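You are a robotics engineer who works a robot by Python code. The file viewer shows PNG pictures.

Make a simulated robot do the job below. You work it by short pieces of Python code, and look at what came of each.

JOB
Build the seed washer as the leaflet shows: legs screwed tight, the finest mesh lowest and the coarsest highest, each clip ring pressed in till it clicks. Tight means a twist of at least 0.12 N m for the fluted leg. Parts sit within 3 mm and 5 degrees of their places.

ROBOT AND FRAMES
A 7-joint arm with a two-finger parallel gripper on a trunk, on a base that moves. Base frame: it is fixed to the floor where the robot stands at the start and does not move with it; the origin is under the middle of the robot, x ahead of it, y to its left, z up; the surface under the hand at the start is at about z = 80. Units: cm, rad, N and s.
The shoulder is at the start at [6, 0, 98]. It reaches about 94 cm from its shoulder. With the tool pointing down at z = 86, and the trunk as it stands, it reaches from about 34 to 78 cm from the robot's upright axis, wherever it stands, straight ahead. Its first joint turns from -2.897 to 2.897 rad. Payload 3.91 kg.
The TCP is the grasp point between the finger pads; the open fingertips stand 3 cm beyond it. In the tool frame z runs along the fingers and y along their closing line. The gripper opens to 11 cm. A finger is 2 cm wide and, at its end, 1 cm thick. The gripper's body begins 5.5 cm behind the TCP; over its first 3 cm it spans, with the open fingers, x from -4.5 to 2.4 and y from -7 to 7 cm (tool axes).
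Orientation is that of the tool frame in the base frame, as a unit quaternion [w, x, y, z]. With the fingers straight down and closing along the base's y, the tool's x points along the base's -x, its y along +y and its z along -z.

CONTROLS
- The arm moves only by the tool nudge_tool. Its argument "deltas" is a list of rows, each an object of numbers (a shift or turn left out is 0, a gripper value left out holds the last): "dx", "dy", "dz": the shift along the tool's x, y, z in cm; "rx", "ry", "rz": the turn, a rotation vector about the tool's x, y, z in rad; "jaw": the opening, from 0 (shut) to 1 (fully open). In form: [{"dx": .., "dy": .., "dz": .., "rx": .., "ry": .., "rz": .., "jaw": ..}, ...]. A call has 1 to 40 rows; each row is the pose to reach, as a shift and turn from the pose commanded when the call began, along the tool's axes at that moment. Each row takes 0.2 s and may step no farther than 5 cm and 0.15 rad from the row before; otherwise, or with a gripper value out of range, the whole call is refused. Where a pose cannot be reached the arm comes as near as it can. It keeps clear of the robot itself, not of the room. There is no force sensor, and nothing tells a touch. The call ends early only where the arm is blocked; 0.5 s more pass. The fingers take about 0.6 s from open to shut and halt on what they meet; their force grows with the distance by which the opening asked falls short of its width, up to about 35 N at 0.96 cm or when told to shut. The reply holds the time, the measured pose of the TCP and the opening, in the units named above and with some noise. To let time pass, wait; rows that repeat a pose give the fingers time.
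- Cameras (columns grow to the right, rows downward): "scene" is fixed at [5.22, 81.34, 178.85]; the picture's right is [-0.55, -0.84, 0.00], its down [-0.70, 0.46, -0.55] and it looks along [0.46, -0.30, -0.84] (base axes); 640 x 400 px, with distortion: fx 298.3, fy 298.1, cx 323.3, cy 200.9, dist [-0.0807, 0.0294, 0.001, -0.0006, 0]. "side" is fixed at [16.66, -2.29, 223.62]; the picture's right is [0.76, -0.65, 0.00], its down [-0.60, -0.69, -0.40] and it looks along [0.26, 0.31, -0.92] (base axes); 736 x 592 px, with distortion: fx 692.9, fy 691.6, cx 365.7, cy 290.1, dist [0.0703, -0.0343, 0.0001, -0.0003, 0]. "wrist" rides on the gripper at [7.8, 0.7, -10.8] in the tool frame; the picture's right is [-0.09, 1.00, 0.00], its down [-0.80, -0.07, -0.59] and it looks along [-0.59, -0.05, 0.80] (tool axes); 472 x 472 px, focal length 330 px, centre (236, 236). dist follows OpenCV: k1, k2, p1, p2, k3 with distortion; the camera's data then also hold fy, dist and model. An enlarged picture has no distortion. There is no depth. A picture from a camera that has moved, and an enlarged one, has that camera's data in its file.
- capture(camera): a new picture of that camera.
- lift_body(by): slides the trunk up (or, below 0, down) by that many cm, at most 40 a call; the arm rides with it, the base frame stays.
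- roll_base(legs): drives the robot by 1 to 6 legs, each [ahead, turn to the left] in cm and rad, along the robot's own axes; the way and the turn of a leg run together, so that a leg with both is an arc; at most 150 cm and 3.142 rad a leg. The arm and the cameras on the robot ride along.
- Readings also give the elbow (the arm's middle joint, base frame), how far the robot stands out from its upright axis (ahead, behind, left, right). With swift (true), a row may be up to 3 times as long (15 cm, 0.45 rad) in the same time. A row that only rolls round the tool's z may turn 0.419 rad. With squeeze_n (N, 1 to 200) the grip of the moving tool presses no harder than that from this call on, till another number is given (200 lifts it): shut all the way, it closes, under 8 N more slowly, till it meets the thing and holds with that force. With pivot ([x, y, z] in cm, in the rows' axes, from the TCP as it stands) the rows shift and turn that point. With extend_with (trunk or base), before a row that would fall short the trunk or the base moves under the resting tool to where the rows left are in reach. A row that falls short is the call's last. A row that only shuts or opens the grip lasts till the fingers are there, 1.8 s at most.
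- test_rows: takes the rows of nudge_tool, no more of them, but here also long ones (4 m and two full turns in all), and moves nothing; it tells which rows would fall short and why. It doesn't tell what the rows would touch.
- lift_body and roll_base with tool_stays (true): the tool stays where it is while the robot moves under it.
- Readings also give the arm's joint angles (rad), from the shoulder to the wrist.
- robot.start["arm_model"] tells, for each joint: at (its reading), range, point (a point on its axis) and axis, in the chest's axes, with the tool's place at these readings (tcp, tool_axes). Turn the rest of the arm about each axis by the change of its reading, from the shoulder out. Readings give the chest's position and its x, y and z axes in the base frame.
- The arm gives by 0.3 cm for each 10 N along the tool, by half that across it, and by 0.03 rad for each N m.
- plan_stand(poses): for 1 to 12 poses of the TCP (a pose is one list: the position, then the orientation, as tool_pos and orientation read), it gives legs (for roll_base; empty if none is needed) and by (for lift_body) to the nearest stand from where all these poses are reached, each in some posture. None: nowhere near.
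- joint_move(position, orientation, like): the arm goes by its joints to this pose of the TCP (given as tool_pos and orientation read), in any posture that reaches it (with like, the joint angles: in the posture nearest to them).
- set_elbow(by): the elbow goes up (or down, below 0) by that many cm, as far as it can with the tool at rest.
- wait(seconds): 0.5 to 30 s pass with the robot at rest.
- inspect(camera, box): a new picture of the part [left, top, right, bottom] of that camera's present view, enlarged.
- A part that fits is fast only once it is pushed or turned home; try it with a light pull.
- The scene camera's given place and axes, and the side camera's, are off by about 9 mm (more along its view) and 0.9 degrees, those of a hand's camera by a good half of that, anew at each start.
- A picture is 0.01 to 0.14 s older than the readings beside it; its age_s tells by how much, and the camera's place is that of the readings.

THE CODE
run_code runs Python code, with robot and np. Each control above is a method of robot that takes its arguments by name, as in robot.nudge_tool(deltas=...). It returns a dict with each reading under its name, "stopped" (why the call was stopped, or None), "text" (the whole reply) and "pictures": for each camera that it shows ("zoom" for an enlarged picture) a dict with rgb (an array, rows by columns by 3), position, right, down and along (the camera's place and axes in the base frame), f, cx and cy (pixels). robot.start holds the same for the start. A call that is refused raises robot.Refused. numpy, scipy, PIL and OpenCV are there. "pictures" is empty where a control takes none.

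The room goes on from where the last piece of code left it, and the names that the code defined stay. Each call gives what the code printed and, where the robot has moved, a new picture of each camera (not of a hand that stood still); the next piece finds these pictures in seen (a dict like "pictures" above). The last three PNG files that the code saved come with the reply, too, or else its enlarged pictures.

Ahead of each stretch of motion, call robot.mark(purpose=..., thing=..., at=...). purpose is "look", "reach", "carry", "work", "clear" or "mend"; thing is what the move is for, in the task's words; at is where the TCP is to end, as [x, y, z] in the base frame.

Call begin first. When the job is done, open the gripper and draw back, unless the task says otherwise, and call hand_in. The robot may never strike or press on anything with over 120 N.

Request:
begin()

```text
The code runs in /workdir/runs/start0.
t: 0.0
tool_pos: [37.09, 18.09, 110.7]
orientation: [-0.001, -0.001, 1.0, 0.0]
opening: 10.99
joint angles: [-0.543, -0.072, -0.014, 1.892, -0.002, 1.321, 0.531]
elbow: [6.8, 0.73, 136.27]
trunk travel left (down, up): [-42.5, 18.5]
robot x, y, heading: [0.09, 0.12, -0.002]
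stands out: [42.3, 25.0, 27.2, 25.8]
chest position: [0.01, -0.12, 98.04]
chest axes: [[1.0, 0.0, 0.0], [0.0, 1.0, -0.0001], [0.0, 0.0001, 1.0]]
at 0 s; pictures: scene, wrist, side
```

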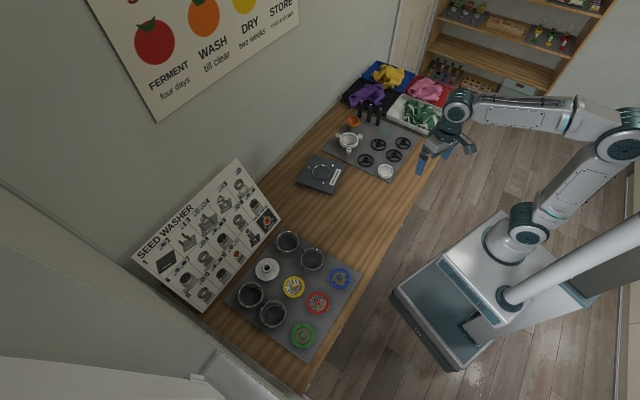

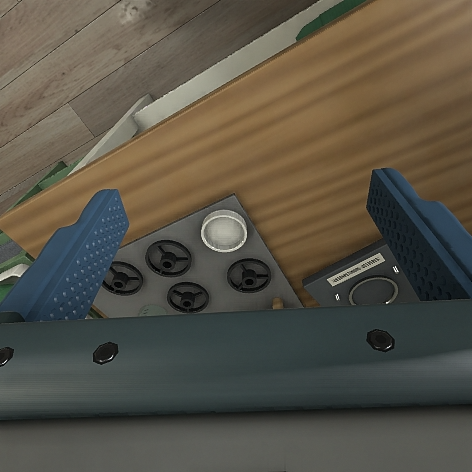

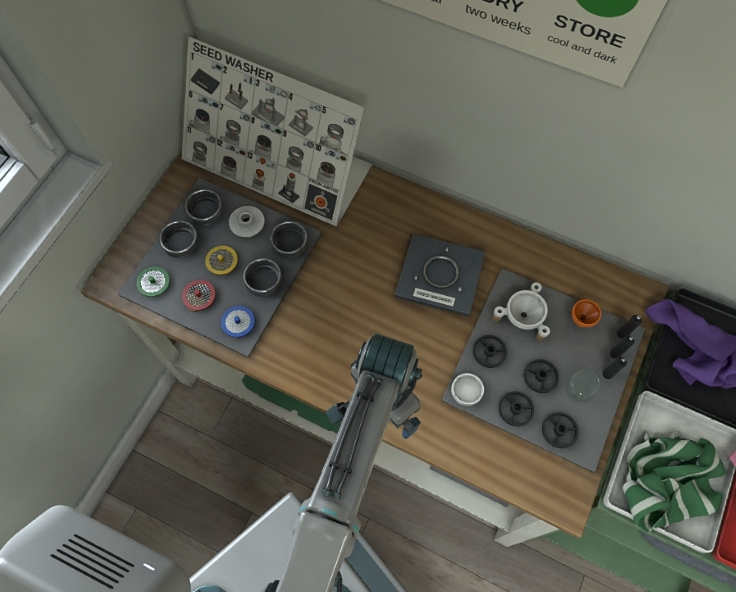

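```python
from PIL import Image
import json
print(robot.start.keys())
print(robot.start['arm_model'])
print({k:{kk:vv for kk,vv in v.items() if kk!='rgb'} for k,v in robot.start['pictures'].items()})
r=robot.inspect(camera='side',box=[175,30,375,230])
z=r['pictures']['zoom']; print(z['rgb'].shape,{k:v for k,v in z.items() if k!='rgb'})
r=robot.inspect(camera='scene',box=[125,150,290,315])
```

```text
dict_keys(['stopped', 'text', 't', 'tool_pos', 'orientation', 'opening', 'joint angles', 'elbow', 'trunk travel left (down, up)', 'robot x, y, heading', 'stands out', 'chest position', 'chest axes', 'pictures', 'arm_model'])
{'at': [-0.54332, -0.07191, -0.01309, 1.89281, -0.00087, 1.32069, 0.53023], 'range': [[-2.86234, 2.86234], [-1.46608, 2.05949], [-2.56563, 2.56563], [0.03491, 2.56563], [-2.86234, 2.86234], [-2.00713, 2.00713], [-3.00197, 3.00197]], 'point': [[6.0, -0.01, -15.99], [6.0, -0.01, 0.01], [5.3, -0.44, 11.38], [6.91, 0.48, 38.18], [17.08, 6.44, 39.07], [36.98, 18.1, 33.18], [36.98, 18.1, 26.18]], 'axis': [[0.0, 0.0001, -1.0], [-0.5169, 0.856, 0.0001], [-0.0615, -0.0373, 0.9974], [-0.5057, 0.8627, 0.001], [0.8358, 0.4902, -0.2474], [-0.5059, 0.8626, 0.0001], [0.0, 0.0002, -1.0]], 'slides': [False, False, False, False, False, False, False], 'tcp': [36.98, 18.11, 12.68], 'tool_axes': [[-1.0, -0.0001, 0.0], [-0.0001, 1.0, 0.0002], [0.0, 0.0002, -1.0]]}
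{'scene': {'position': array([  5.22,  81.34, 178.85]), 'right': array([-0.5472, -0.837 ,  0.    ]), 'down': array([-0.7016,  0.4586, -0.5454]), 'along': array([ 0.4565, -0.2984, -0.8382]), 'f': 298.3, 'cx': 323.3, 'cy': 200.9, 'fy': 298.1, 'dist': array([-0.0807,  0.0294,  0.001 , -0.0006,  0.    ]), 'model': 'radial', 'age_s': 0.014}, 'wrist': {'position': array([ 29.27,  18.85, 121.55]), 'right': array([8.850e-02, 9.961e-01, 2.000e-04]), 'down': array([ 0.8009, -0.0712,  0.5946]), 'along': array([ 0.5923, -0.0524, -0.804 ]), 'f': 329.9, 'cx': 236.0, 'cy': 236.0, 'age_s': 0.033}, 'side': {'position': array([ 16.66,  -2.29, 223.62]), 'right': array([ 0.7589, -0.6512,  0.    ]), 'down': array([-0.5959, -0.6945, -0.4033]), 'along': array([ 0.2626,  0.3061, -0.9151]), 'f': 692.9, 'cx': 365.7, 'cy': 290.1, 'fy': 691.6, 'dist': array([ 0.0703, -0.0343,  0.0001, -0.0003,  0.    ]), 'model': 'radial', 'age_s': 0.028}}
(589, 736, 3) {'position': array([ 16.66,  -2.29, 223.62]), 'right': array([ 0.7589, -0.6512,  0.    ]), 'down': array([-0.5959, -0.6945, -0.4033]), 'along': array([ 0.2626,  0.3061, -0.9151]), 'f': 2056.5, 'cx': 635.5, 'cy': 766.5, 'age_s': 0.028}
at 0 s; pictures: 002_zoom.png, 003_zoom.png
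```

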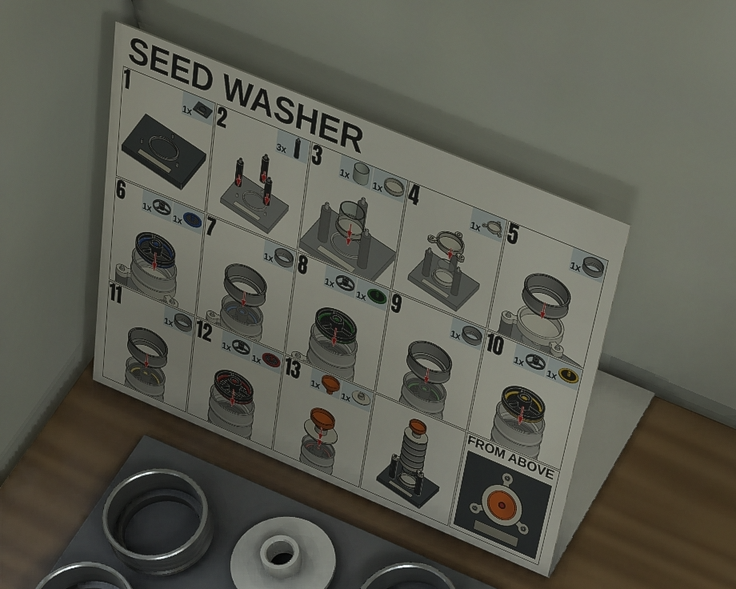

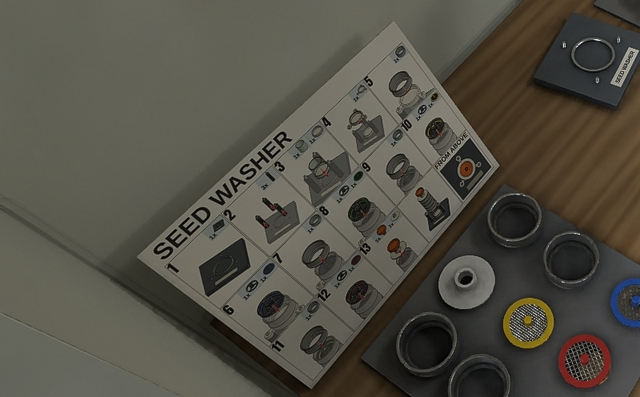

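```python
import cv2, os
def zoom(cam,box,name=None,up=1.0):
    r=robot.inspect(camera=cam,box=[int(b) for b in box]); z=r['pictures']['zoom']
    if name:
        im=Image.fromarray(z['rgb'])
        if up!=1: im=im.resize((int(im.width*up),int(im.height*up)),Image.LANCZOS)
        im.save(name)
    return z
zoom('side',[180,50,280,130],'a.png',1.6)
zoom('side',[260,75,360,155],'b.png',1.6)
zoom('side',[180,100,280,180],'c.png',1.6)
```

```text
at 0 s; pictures: a.png, b.png, c.png
```

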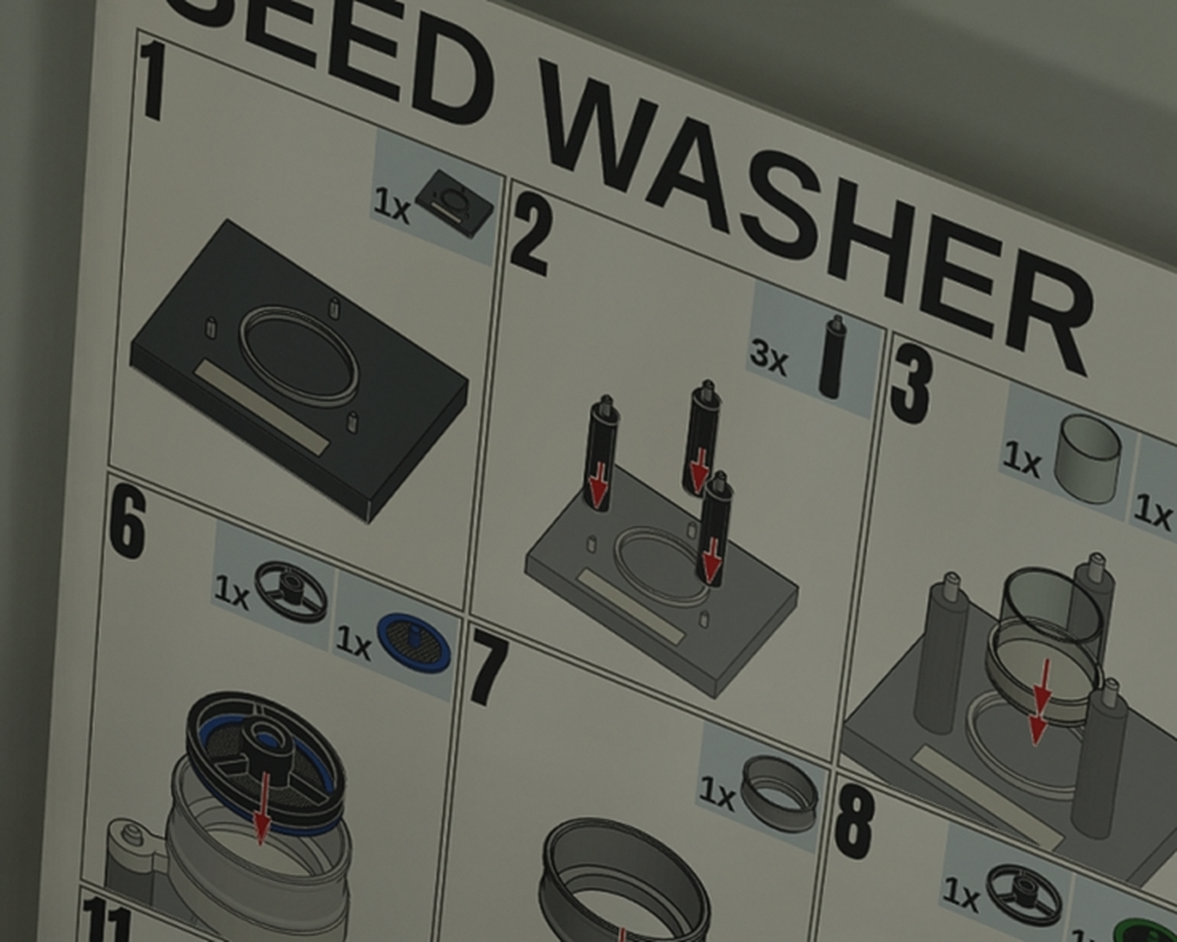

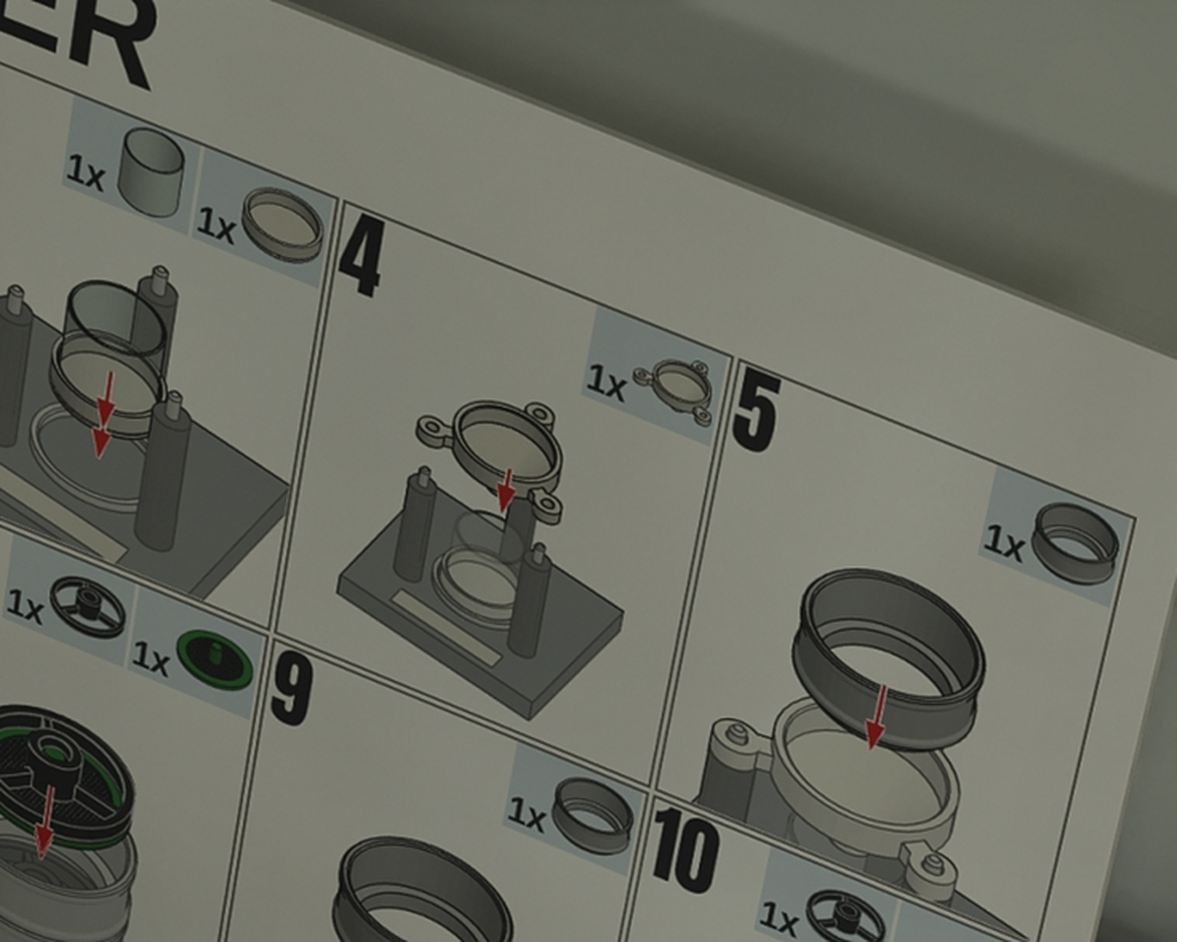

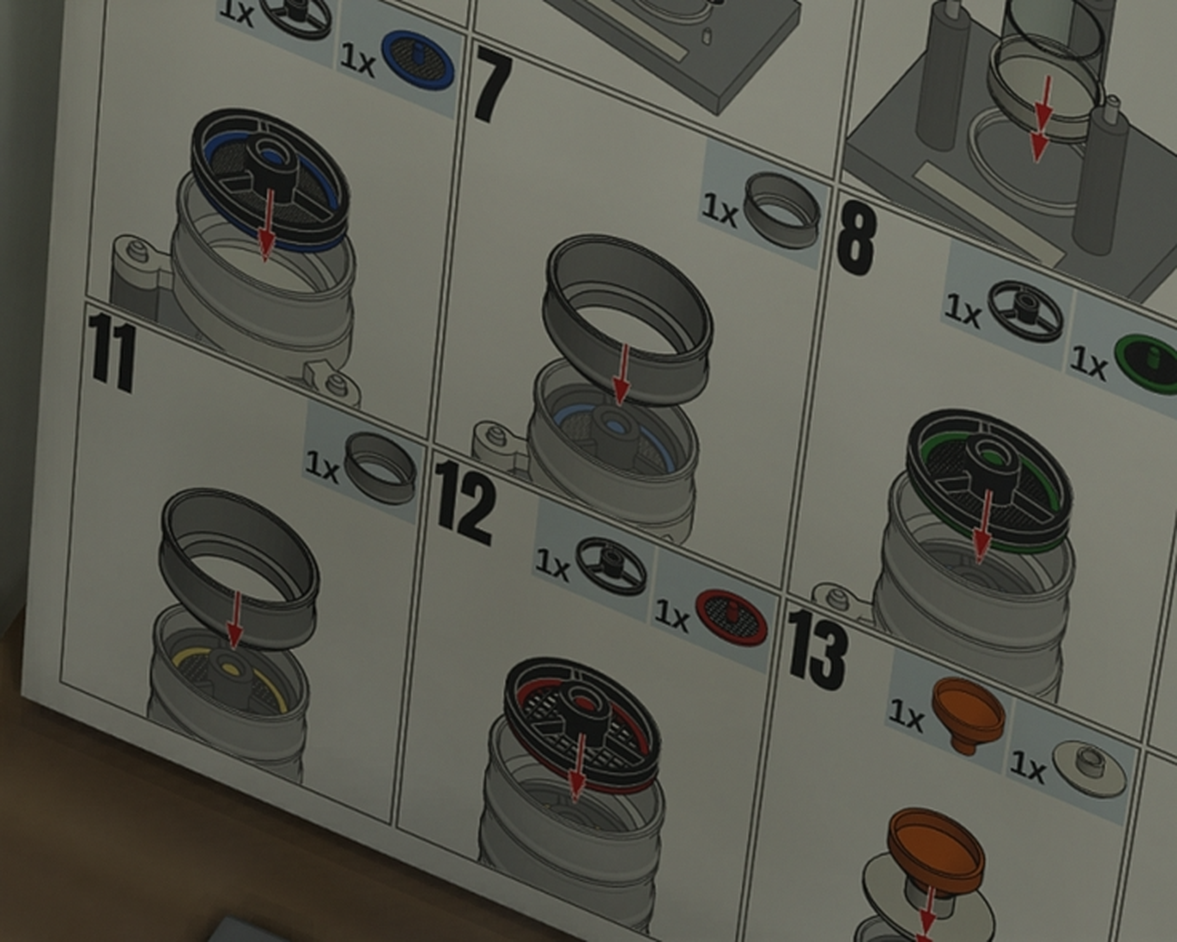

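```python
zoom('side',[245,135,355,225],'a.png',1.6)
zoom('side',[110,170,335,365],'b.png',1.6)
zoom('side',[430,260,655,475],'c.png',1.6)
```

```text
at 0 s; pictures: a.png, b.png, c.png
```

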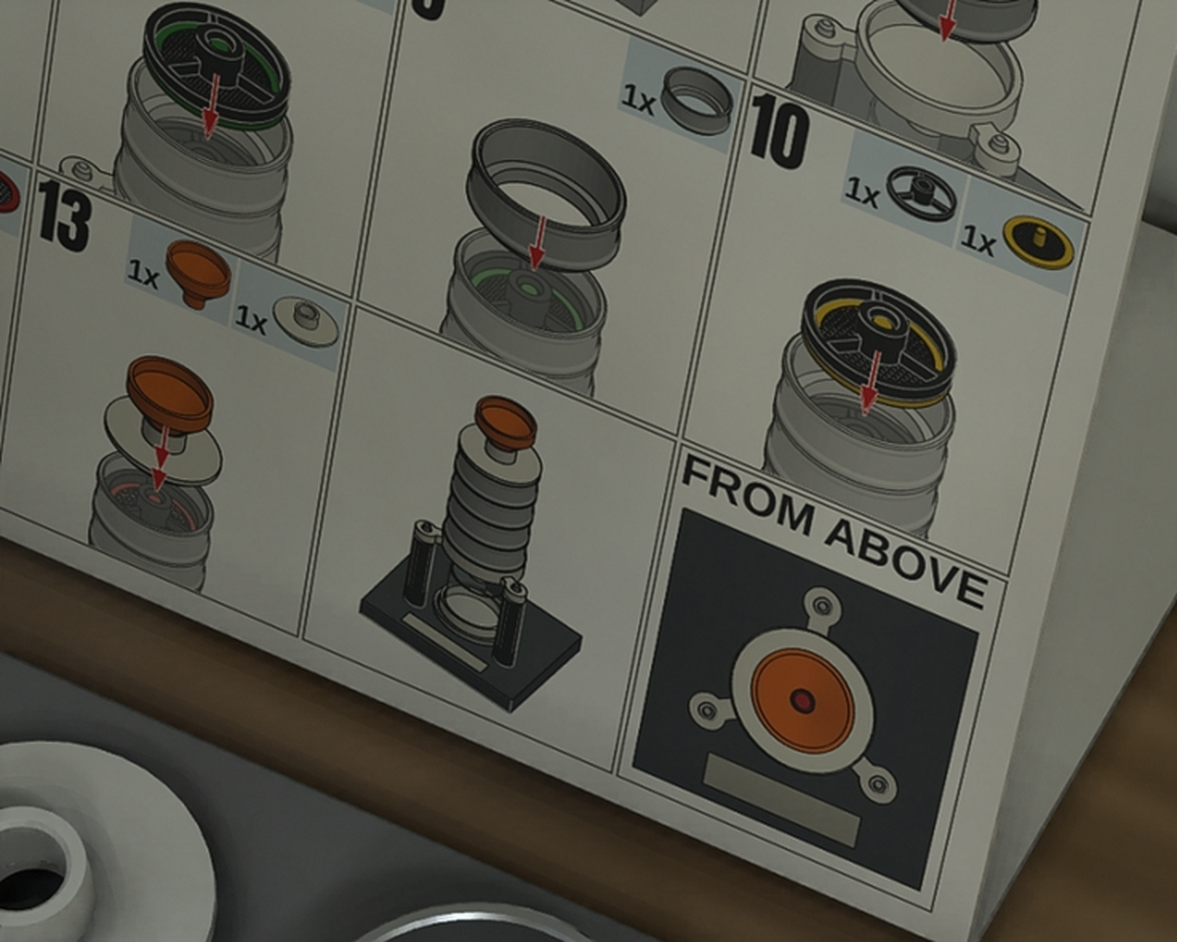

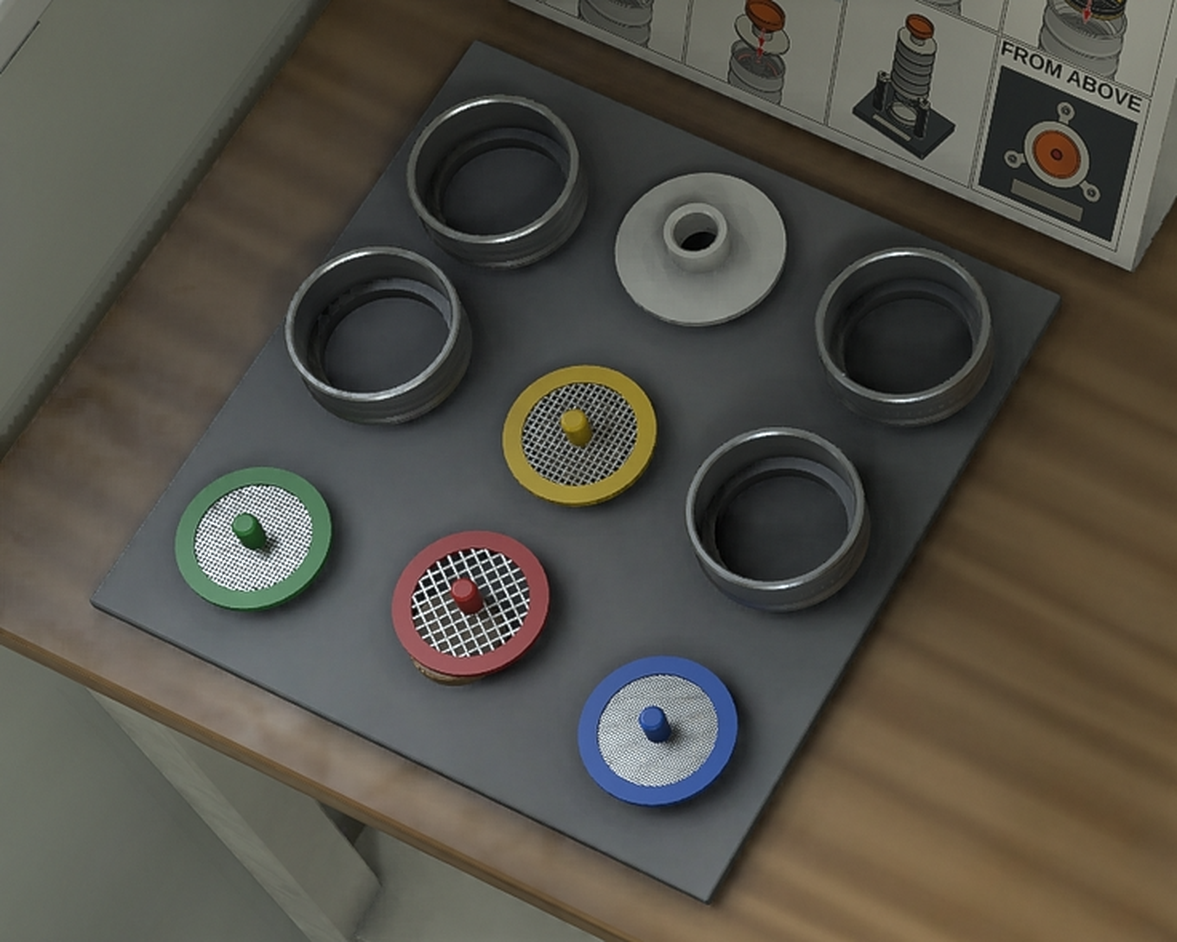

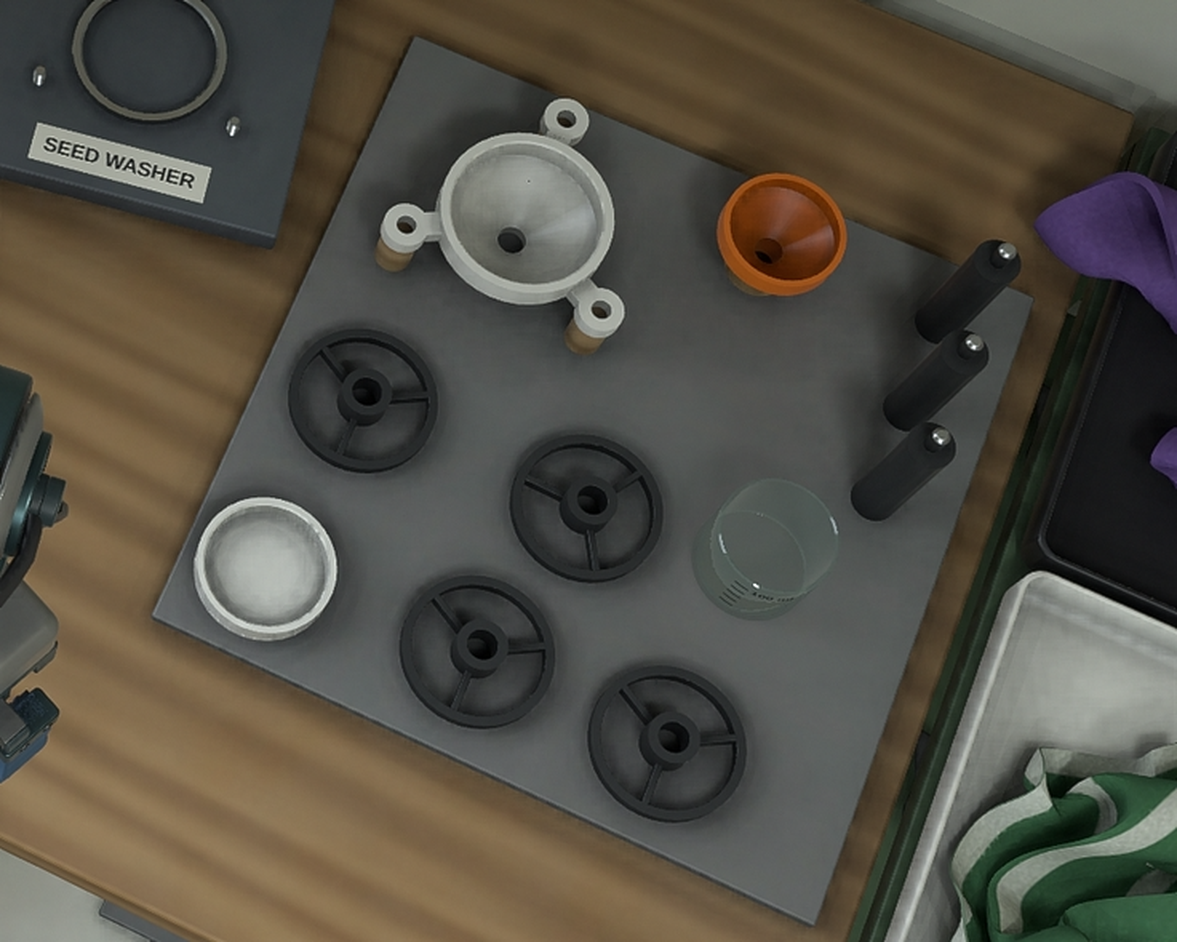

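```python
zoom('side',[385,225,495,320],'a.png',1.6)
zoom('scene',[315,95,425,190],'b.png',2)
zoom('scene',[285,140,360,200],'c.png',2)
```

```text
at 0 s; pictures: a.png, b.png, c.png
```

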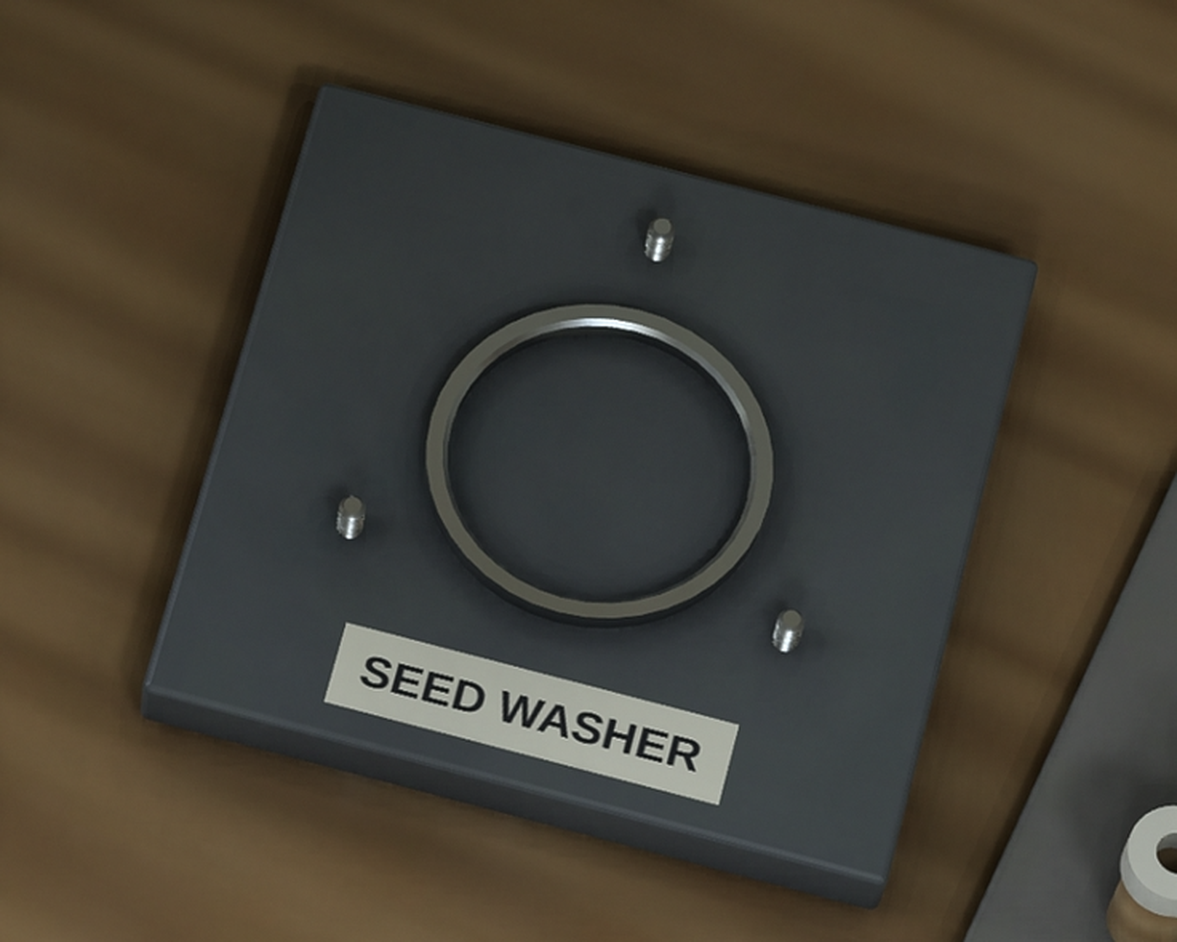

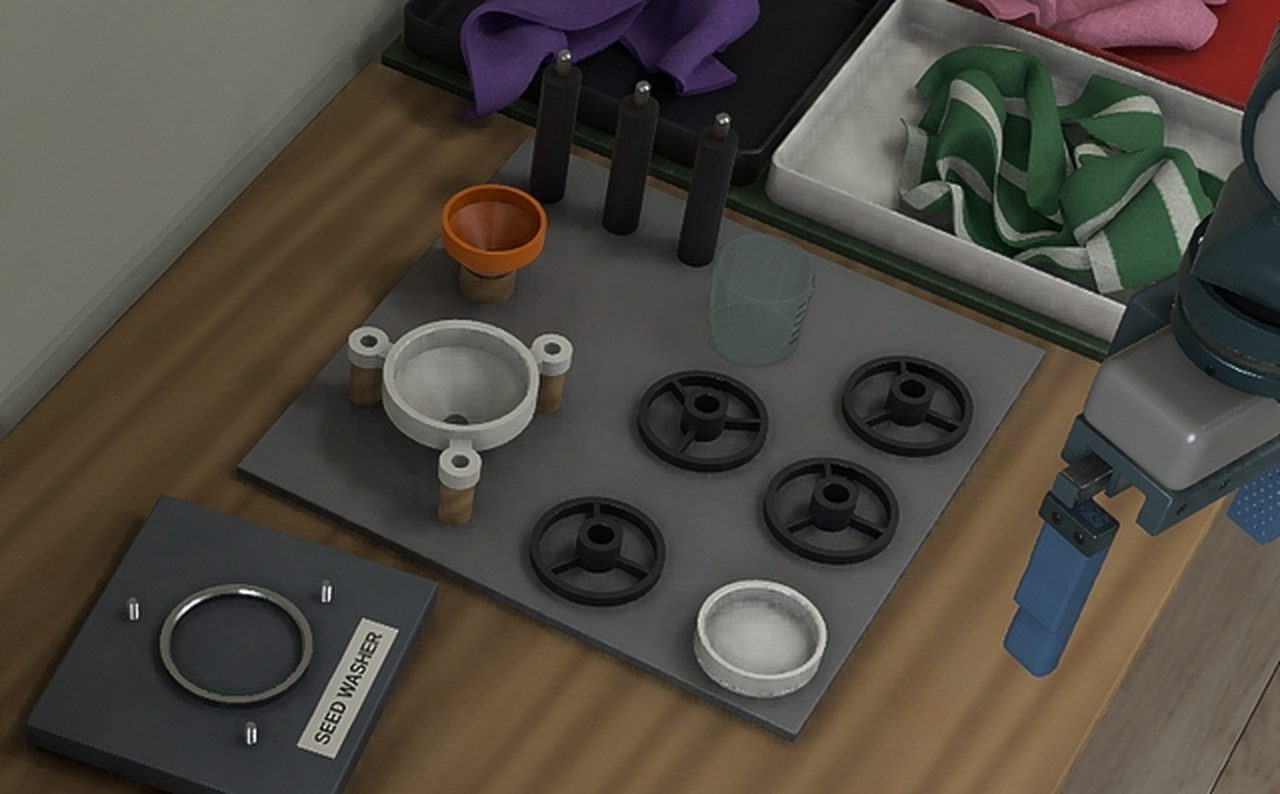

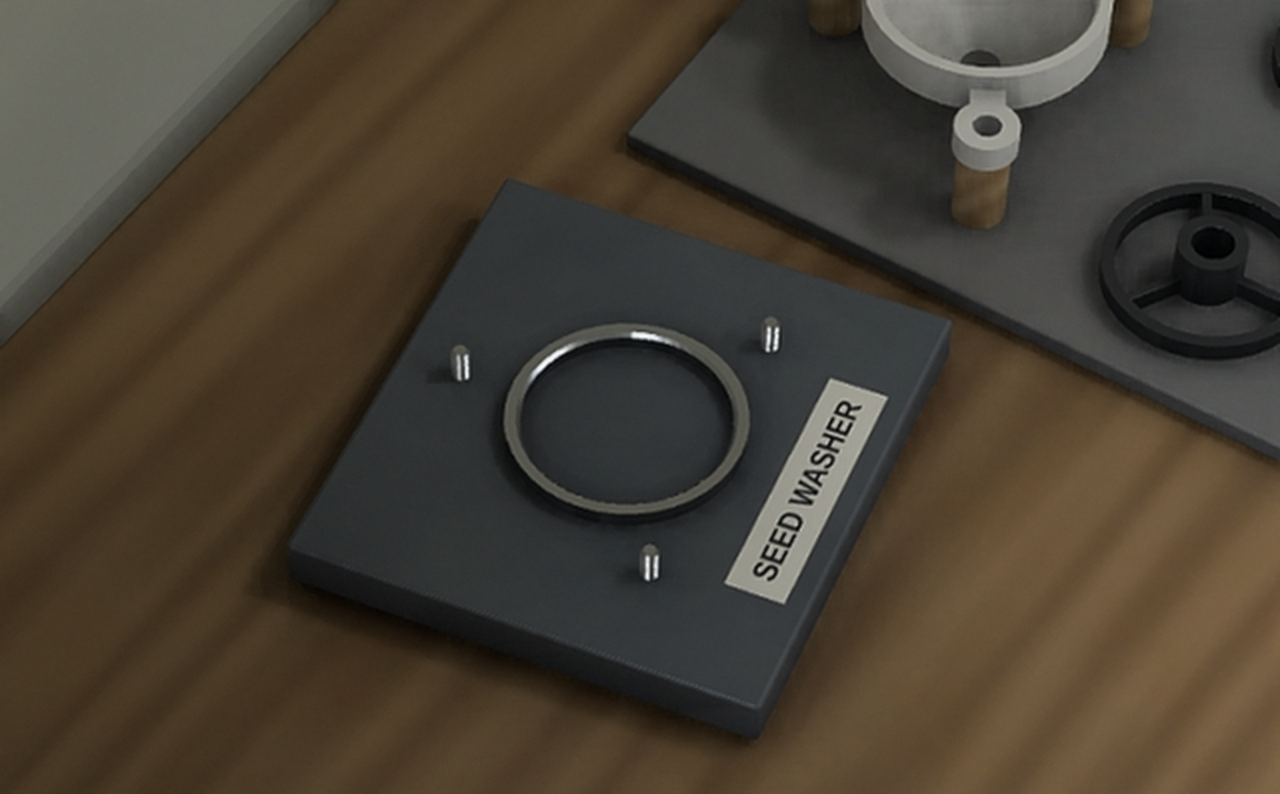

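```python
zoom('scene',[220,220,370,370],'a.png',2)
zoom('scene',[330,95,395,160],'b.png',2)
zoom('side',[560,290,660,405],'c.png',1.6)
```

```text
at 0 s; pictures: a.png, b.png, c.png
```

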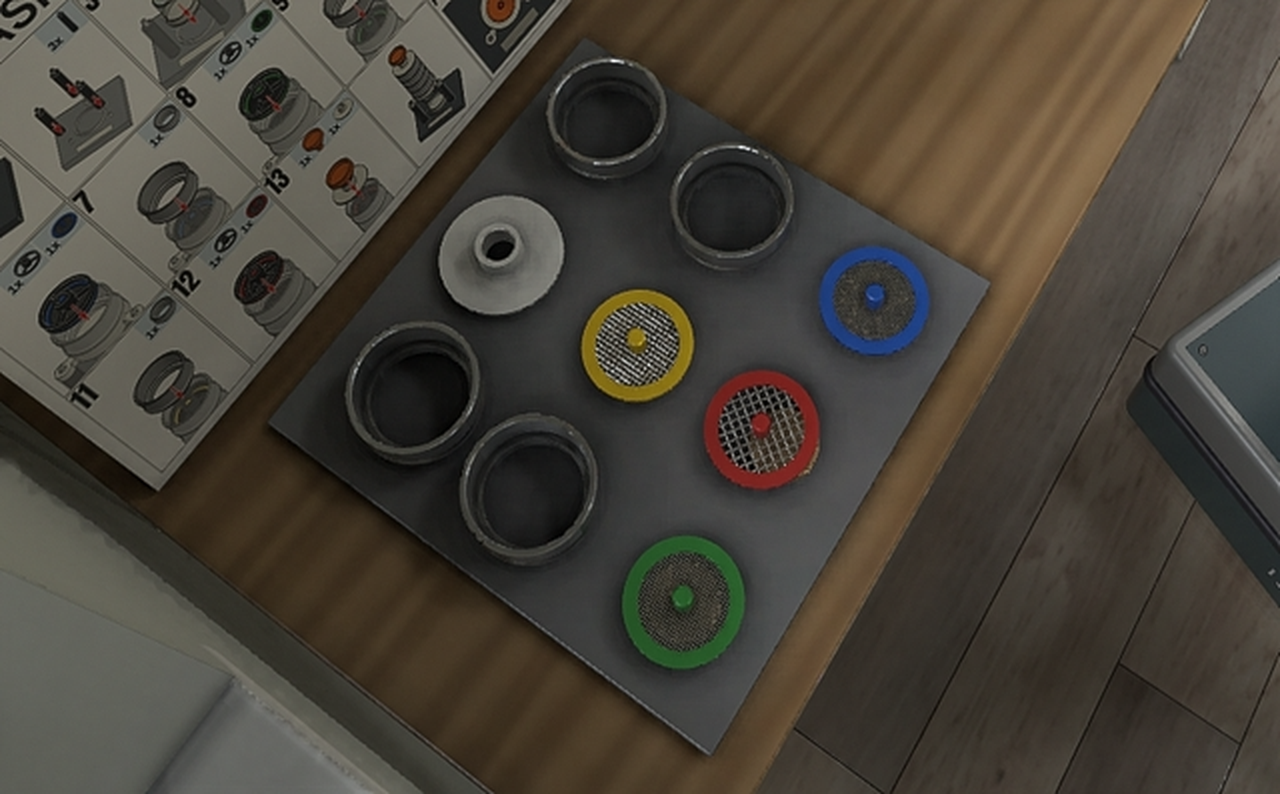

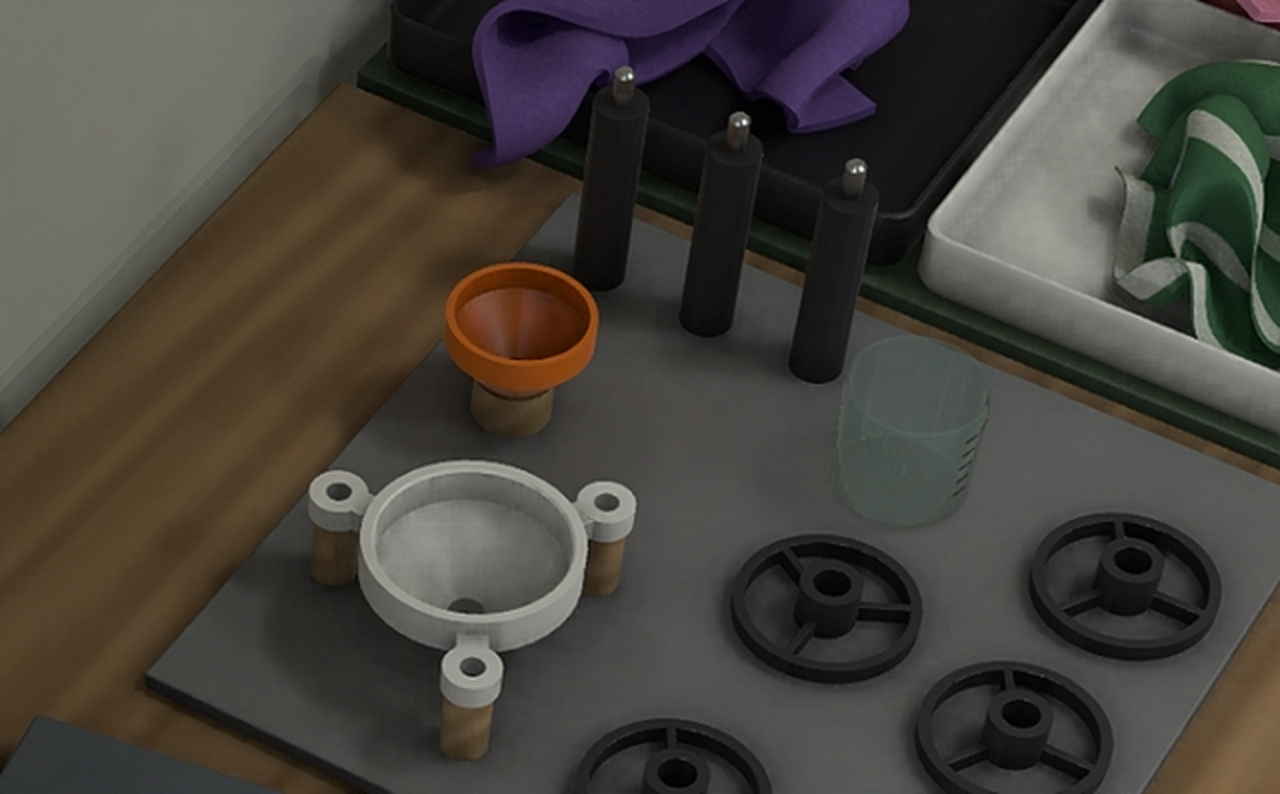

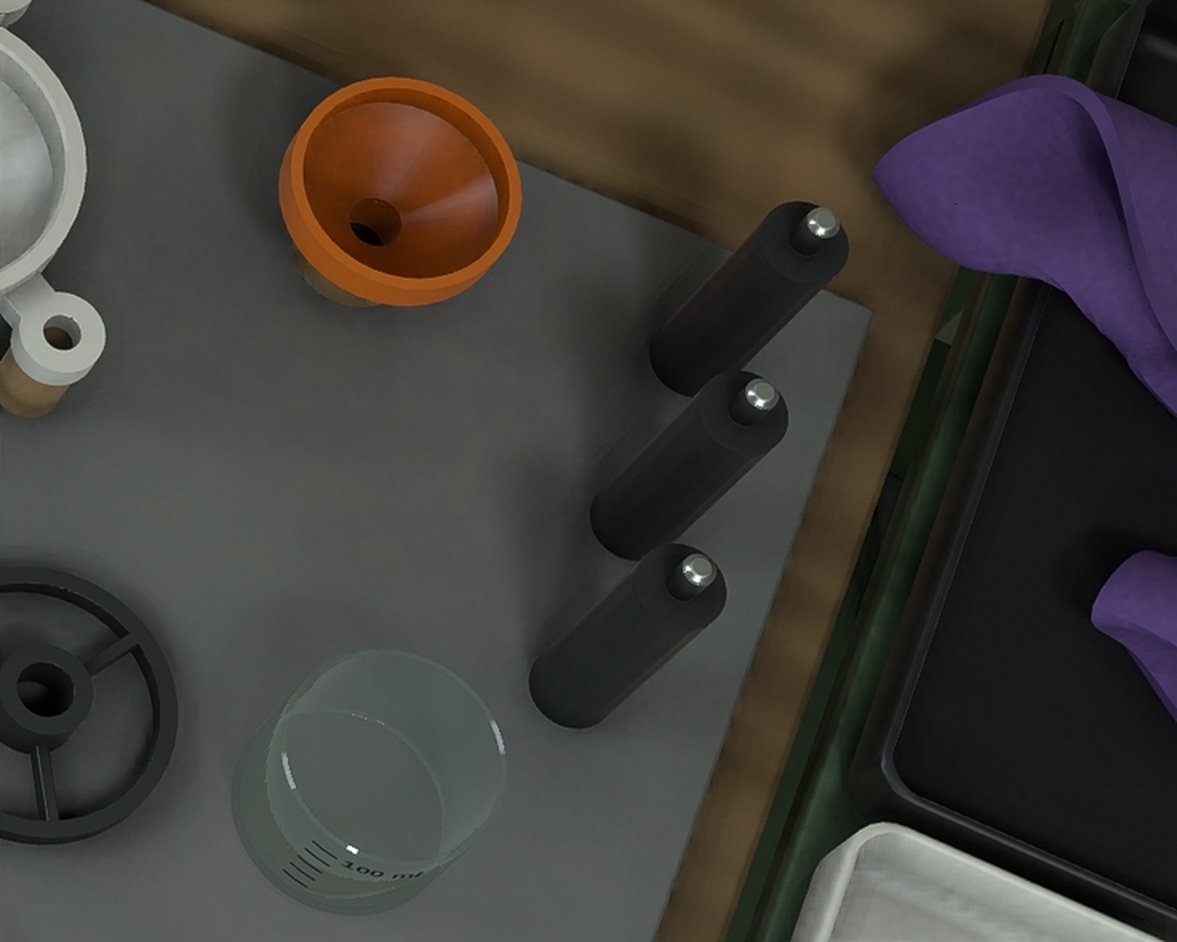

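```python
from scipy.spatial.transform import Rotation as Rot
from scipy.optimize import least_squares
import pickle, copy
np.set_printoptions(precision=3,suppress=True,linewidth=160)
def camR(c): return np.array([c['right'],c['down'],c['along']],float)
def K_of(c): return np.array([[c['f'],0,c['cx']],[0,c.get('fy',c['f']),c['cy']],[0,0,1.]])
def orth(R):
    u,s,vt=np.linalg.svd(R); return u@vt
def proj(c,P):
    P=np.atleast_2d(np.array(P,float)); q=(P-c['position'])@orth(camR(c)).T
    x=q[:,0]/q[:,2]; y=q[:,1]/q[:,2]
    if 'dist' in c and c['dist'] is not None:
        k1,k2,p1,p2,k3=c['dist']; r2=x*x+y*y; d=1+k1*r2+k2*r2**2+k3*r2**3
        x,y=x*d+2*p1*x*y+p2*(r2+2*x*x), y*d+p1*(r2+2*y*y)+2*p2*x*y
    return np.c_[c['f']*x+c['cx'],c.get('fy',c['f'])*y+c['cy']]
def ray(c,uv):
    uv=np.array(uv,float).reshape(-1,1,2)
    n=cv2.undistortPoints(uv,K_of(c),np.array(c.get('dist',np.zeros(5)),float)).reshape(-1,2)
    d=np.c_[n,np.ones(len(n))]@orth(camR(c)); return d/np.linalg.norm(d,axis=1,keepdims=True)
def onz(c,uv,z):
    d=ray(c,uv); return c['position']+d*((z-c['position'][2])/d[:,2])[:,None]
def tri(obs):
    A=np.zeros((3,3));b=np.zeros(3)
    for c,uv in obs:
        d=ray(c,uv)[0]; M=np.eye(3)-np.outer(d,d); A+=M; b+=M@c['position']
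    P=np.linalg.solve(A,b)
    e=[np.linalg.norm(np.cross(P-c['position'],ray(c,uv)[0])) for c,uv in obs]
    return P,np.array(e)
S0=robot.start['pictures']
sc,sd,wr=S0['scene'],S0['side'],S0['wrist']
rough={'base':((322,171),(441,271)),'blue':((340,278),(237,320)),'green':((302,335),(152,280)),'red':((318,302),(198,294)),'yellow':((293,286),(220,258)),
'lid':((266,268),(245,217)),'r1':((287,241),(289,238)),'r2':((311,258),(261,276)),'r3':((250,294),(203,204)),'r4':((272,314),(178,237)),
'dish':((385,171),(467,388)),'c1':((365,159),(490,350)),'c2':((378,144),(541,375)),'c3':((394,155),(516,407)),'c4':((403,142),(560,429)),'hopper':((348,139),(527,309)),'funnel':((353,120),(586,312)),
'leg1':((361.5,101),(637,317.5)),'leg2':((371,104.5),(631,338.5)),'leg3':((380.5,108.5),(623,360.5))}
for k,(a,b) in rough.items():
    P,e=tri([(sc,a),(sd,b)]); print(k,P,e,'r',np.hypot(*P[:2]).round(1))
for uv in [(82,292),(582,537),(667,287),(180,158)]:
    print('table corner',onz(sd,uv,80))
```

```text
base [73.61  38.04  79.051] [0.847 0.847] r 82.9
blue [30.666 58.622 79.873] [0.862 0.862] r 66.2
green [21.994 78.901 80.073] [0.8 0.8] r 81.9
red [27.828 69.285 80.129] [0.795 0.795] r 74.7
yellow [36.91  73.458 79.985] [0.786 0.786] r 82.2
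lid [47.605 78.229 80.104] [0.93 0.93] r 91.6
r1 [52.167 66.994 80.505] [0.672 0.672] r 84.9
r2 [41.371 63.237 81.196] [0.472 0.472] r 75.6
r3 [41.992 86.865 81.191] [0.901 0.901] r 96.5
r4 [32.559 83.751 80.699] [0.886 0.886] r 89.9
dish [59.336 14.463 77.784] [0.703 0.703] r 61.1
c1 [69.473 17.447 77.587] [0.515 0.515] r 71.6
c2 [73.961  6.238 77.017] [0.587 0.587] r 74.2
c3 [64.47   4.751 77.449] [0.693 0.693] r 64.6
c4 [68.332 -4.433 77.252] [0.526 0.526] r 68.5
hopper [81.343 18.519 80.677] [0.504 0.504] r 83.4
funnel [90.065  9.481 81.347] [0.714 0.714] r 90.6
leg1 [94.786  1.334 85.949] [0.726 0.726] r 94.8
leg2 [90.249 -0.938 85.925] [0.709 0.709] r 90.3
leg3 [85.475 -3.001 85.834] [0.604 0.604] r 85.5
table corner [[ 9.392 86.74  80.   ]]
table corner [[ 55.587 -21.187  80.   ]]
table corner [[109.683   2.302  80.   ]]
table corner [[ 46.409 102.356  80.   ]]
at 0 s; pictures: none, as the robot has not moved
```

```python
zoom('scene',[290,140,640,400],'a.png',2)
zoom('side',[80,280,600,592],'b.png',1.6)
zoom('scene',[400,70,640,260],'c.png',2)
```

```text
at 0 s; pictures: a.png, b.png, c.png
```

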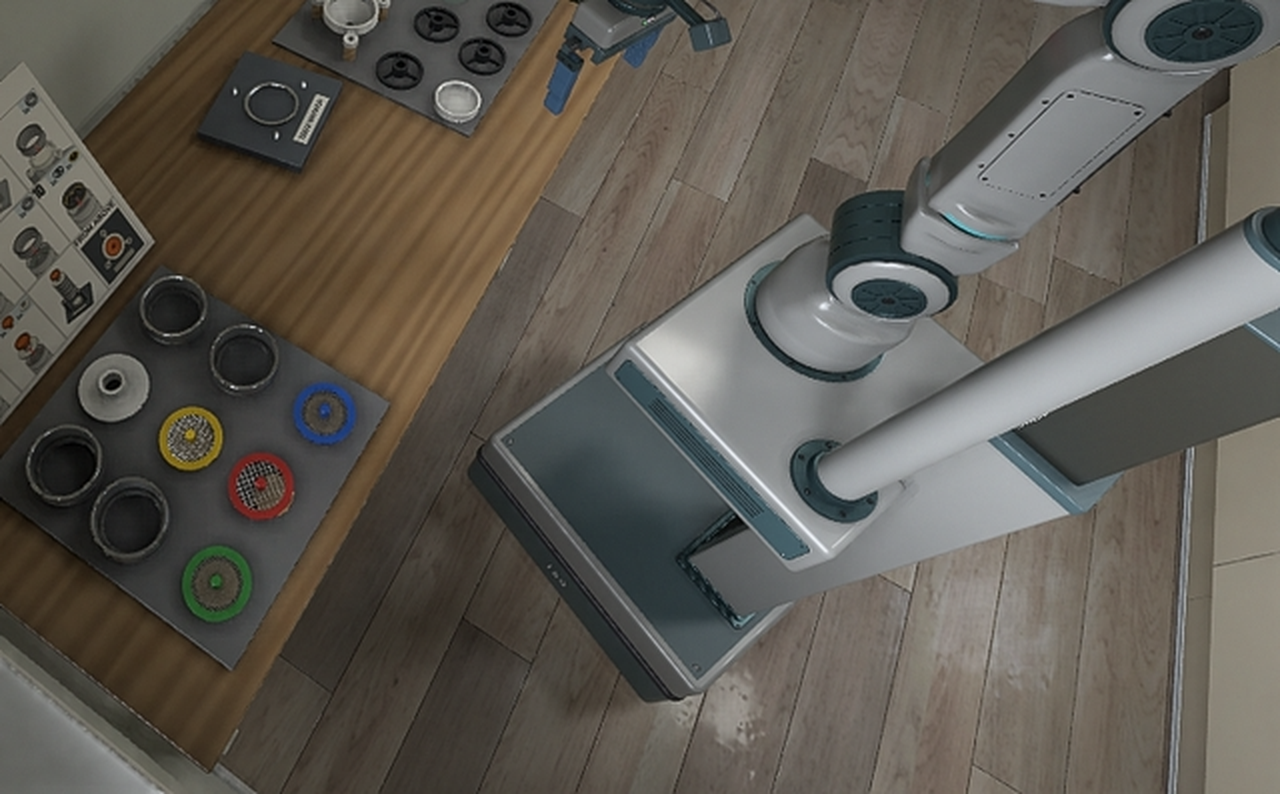

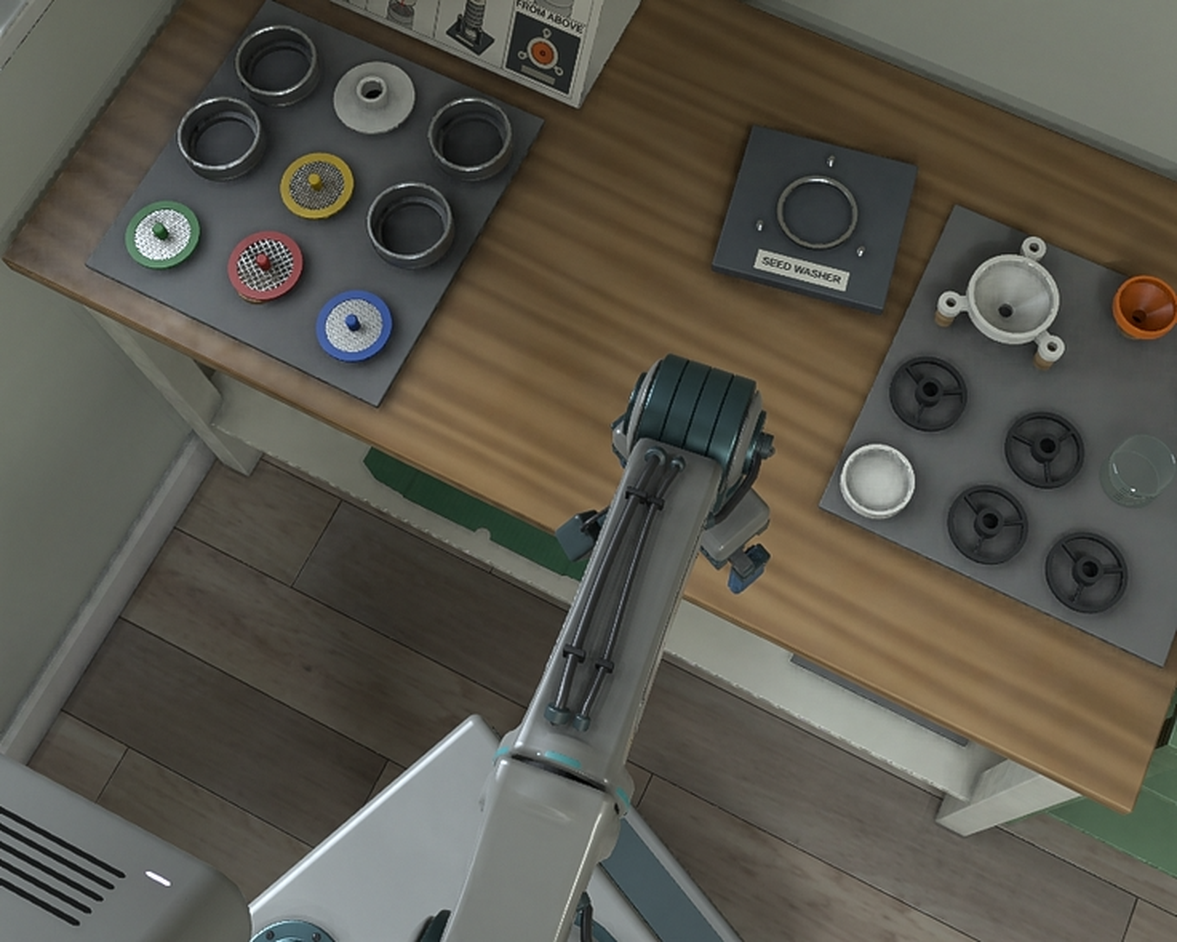

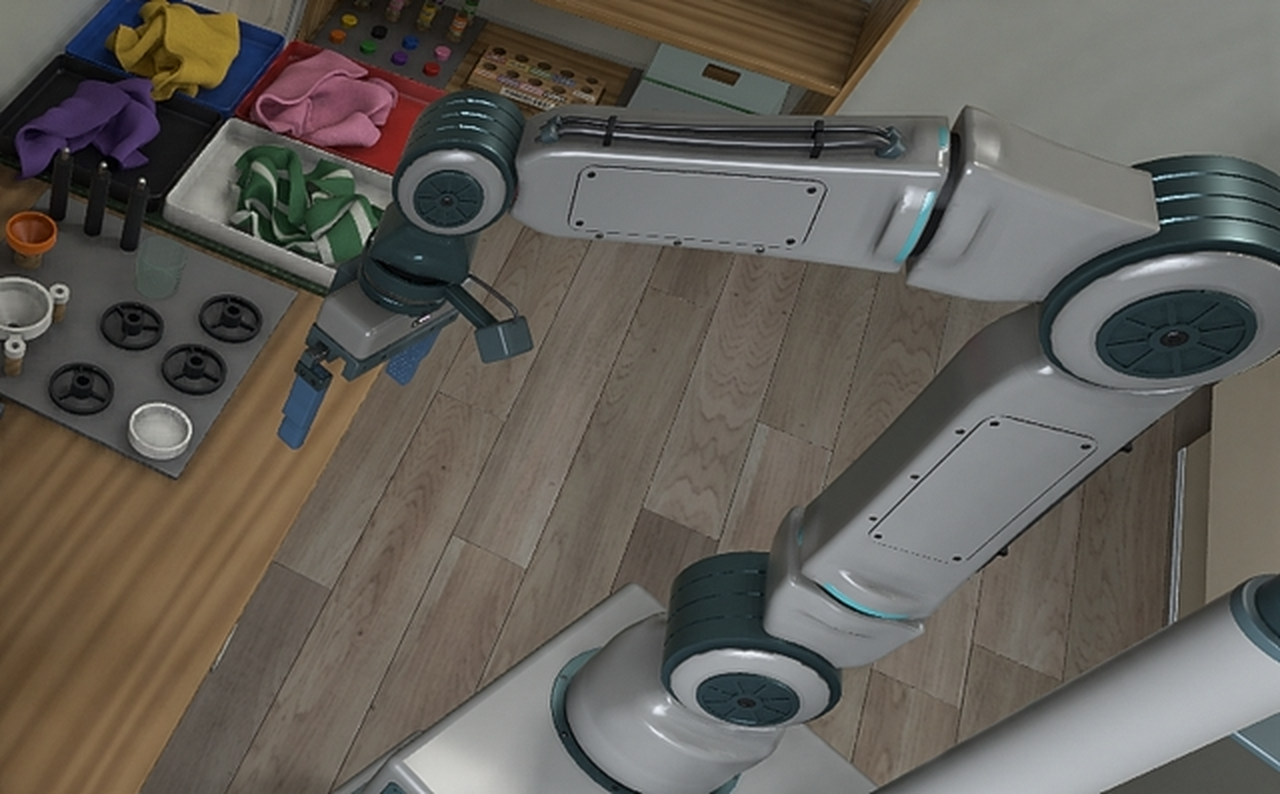

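```python
rs=[robot.capture(camera='wrist') for i in range(12)]
print(rs[0]['text']); print(rs[0].keys())
for k in ['tool_pos','orientation','joint angles','robot x, y, heading','opening','chest position','t']:
    if k in rs[0]:
        a=np.array([r[k] for r in rs],float); print(k,a.mean(0),a.std(0))
a=np.array([np.r_[r['pictures']['wrist']['position'],r['pictures']['wrist']['right'],r['pictures']['wrist']['along']] for r in rs]); print(np.array2string(a,precision=4))
print([x for x in dir(robot) if not x.startswith('_')])
```

```text
taken
dict_keys(['stopped', 'text', 'taken', 'pictures'])
[[ 29.27    18.85   121.55     0.0885   0.9961   0.0002   0.5923  -0.0524  -0.804 ]
 [ 29.27    18.85   121.55     0.0885   0.9961   0.0002   0.5923  -0.0524  -0.804 ]
 [ 29.27    18.85   121.55     0.0885   0.9961   0.0002   0.5923  -0.0524  -0.804 ]
 [ 29.27    18.85   121.55     0.0885   0.9961   0.0002   0.5923  -0.0524  -0.804 ]
 [ 29.27    18.85   121.55     0.0885   0.9961   0.0002   0.5923  -0.0524  -0.804 ]
 [ 29.27    18.85   121.55     0.0885   0.9961   0.0002   0.5923  -0.0524  -0.804 ]
 [ 29.27    18.85   121.55     0.0885   0.9961   0.0002   0.5923  -0.0524  -0.804 ]
 [ 29.27    18.85   121.55     0.0885   0.9961   0.0002   0.5923  -0.0524  -0.804 ]
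 [ 29.27    18.85   121.55     0.0885   0.9961   0.0002   0.5923  -0.0524  -0.804 ]
 [ 29.27    18.85   121.55     0.0885   0.9961   0.0002   0.5923  -0.0524  -0.804 ]
 [ 29.27    18.85   121.55     0.0885   0.9961   0.0002   0.5923  -0.0524  -0.804 ]
 [ 29.27    18.85   121.55     0.0885   0.9961   0.0002   0.5923  -0.0524  -0.804 ]]
['Refused', 'start']
at 0 s; pictures: none, as the robot has not moved
```

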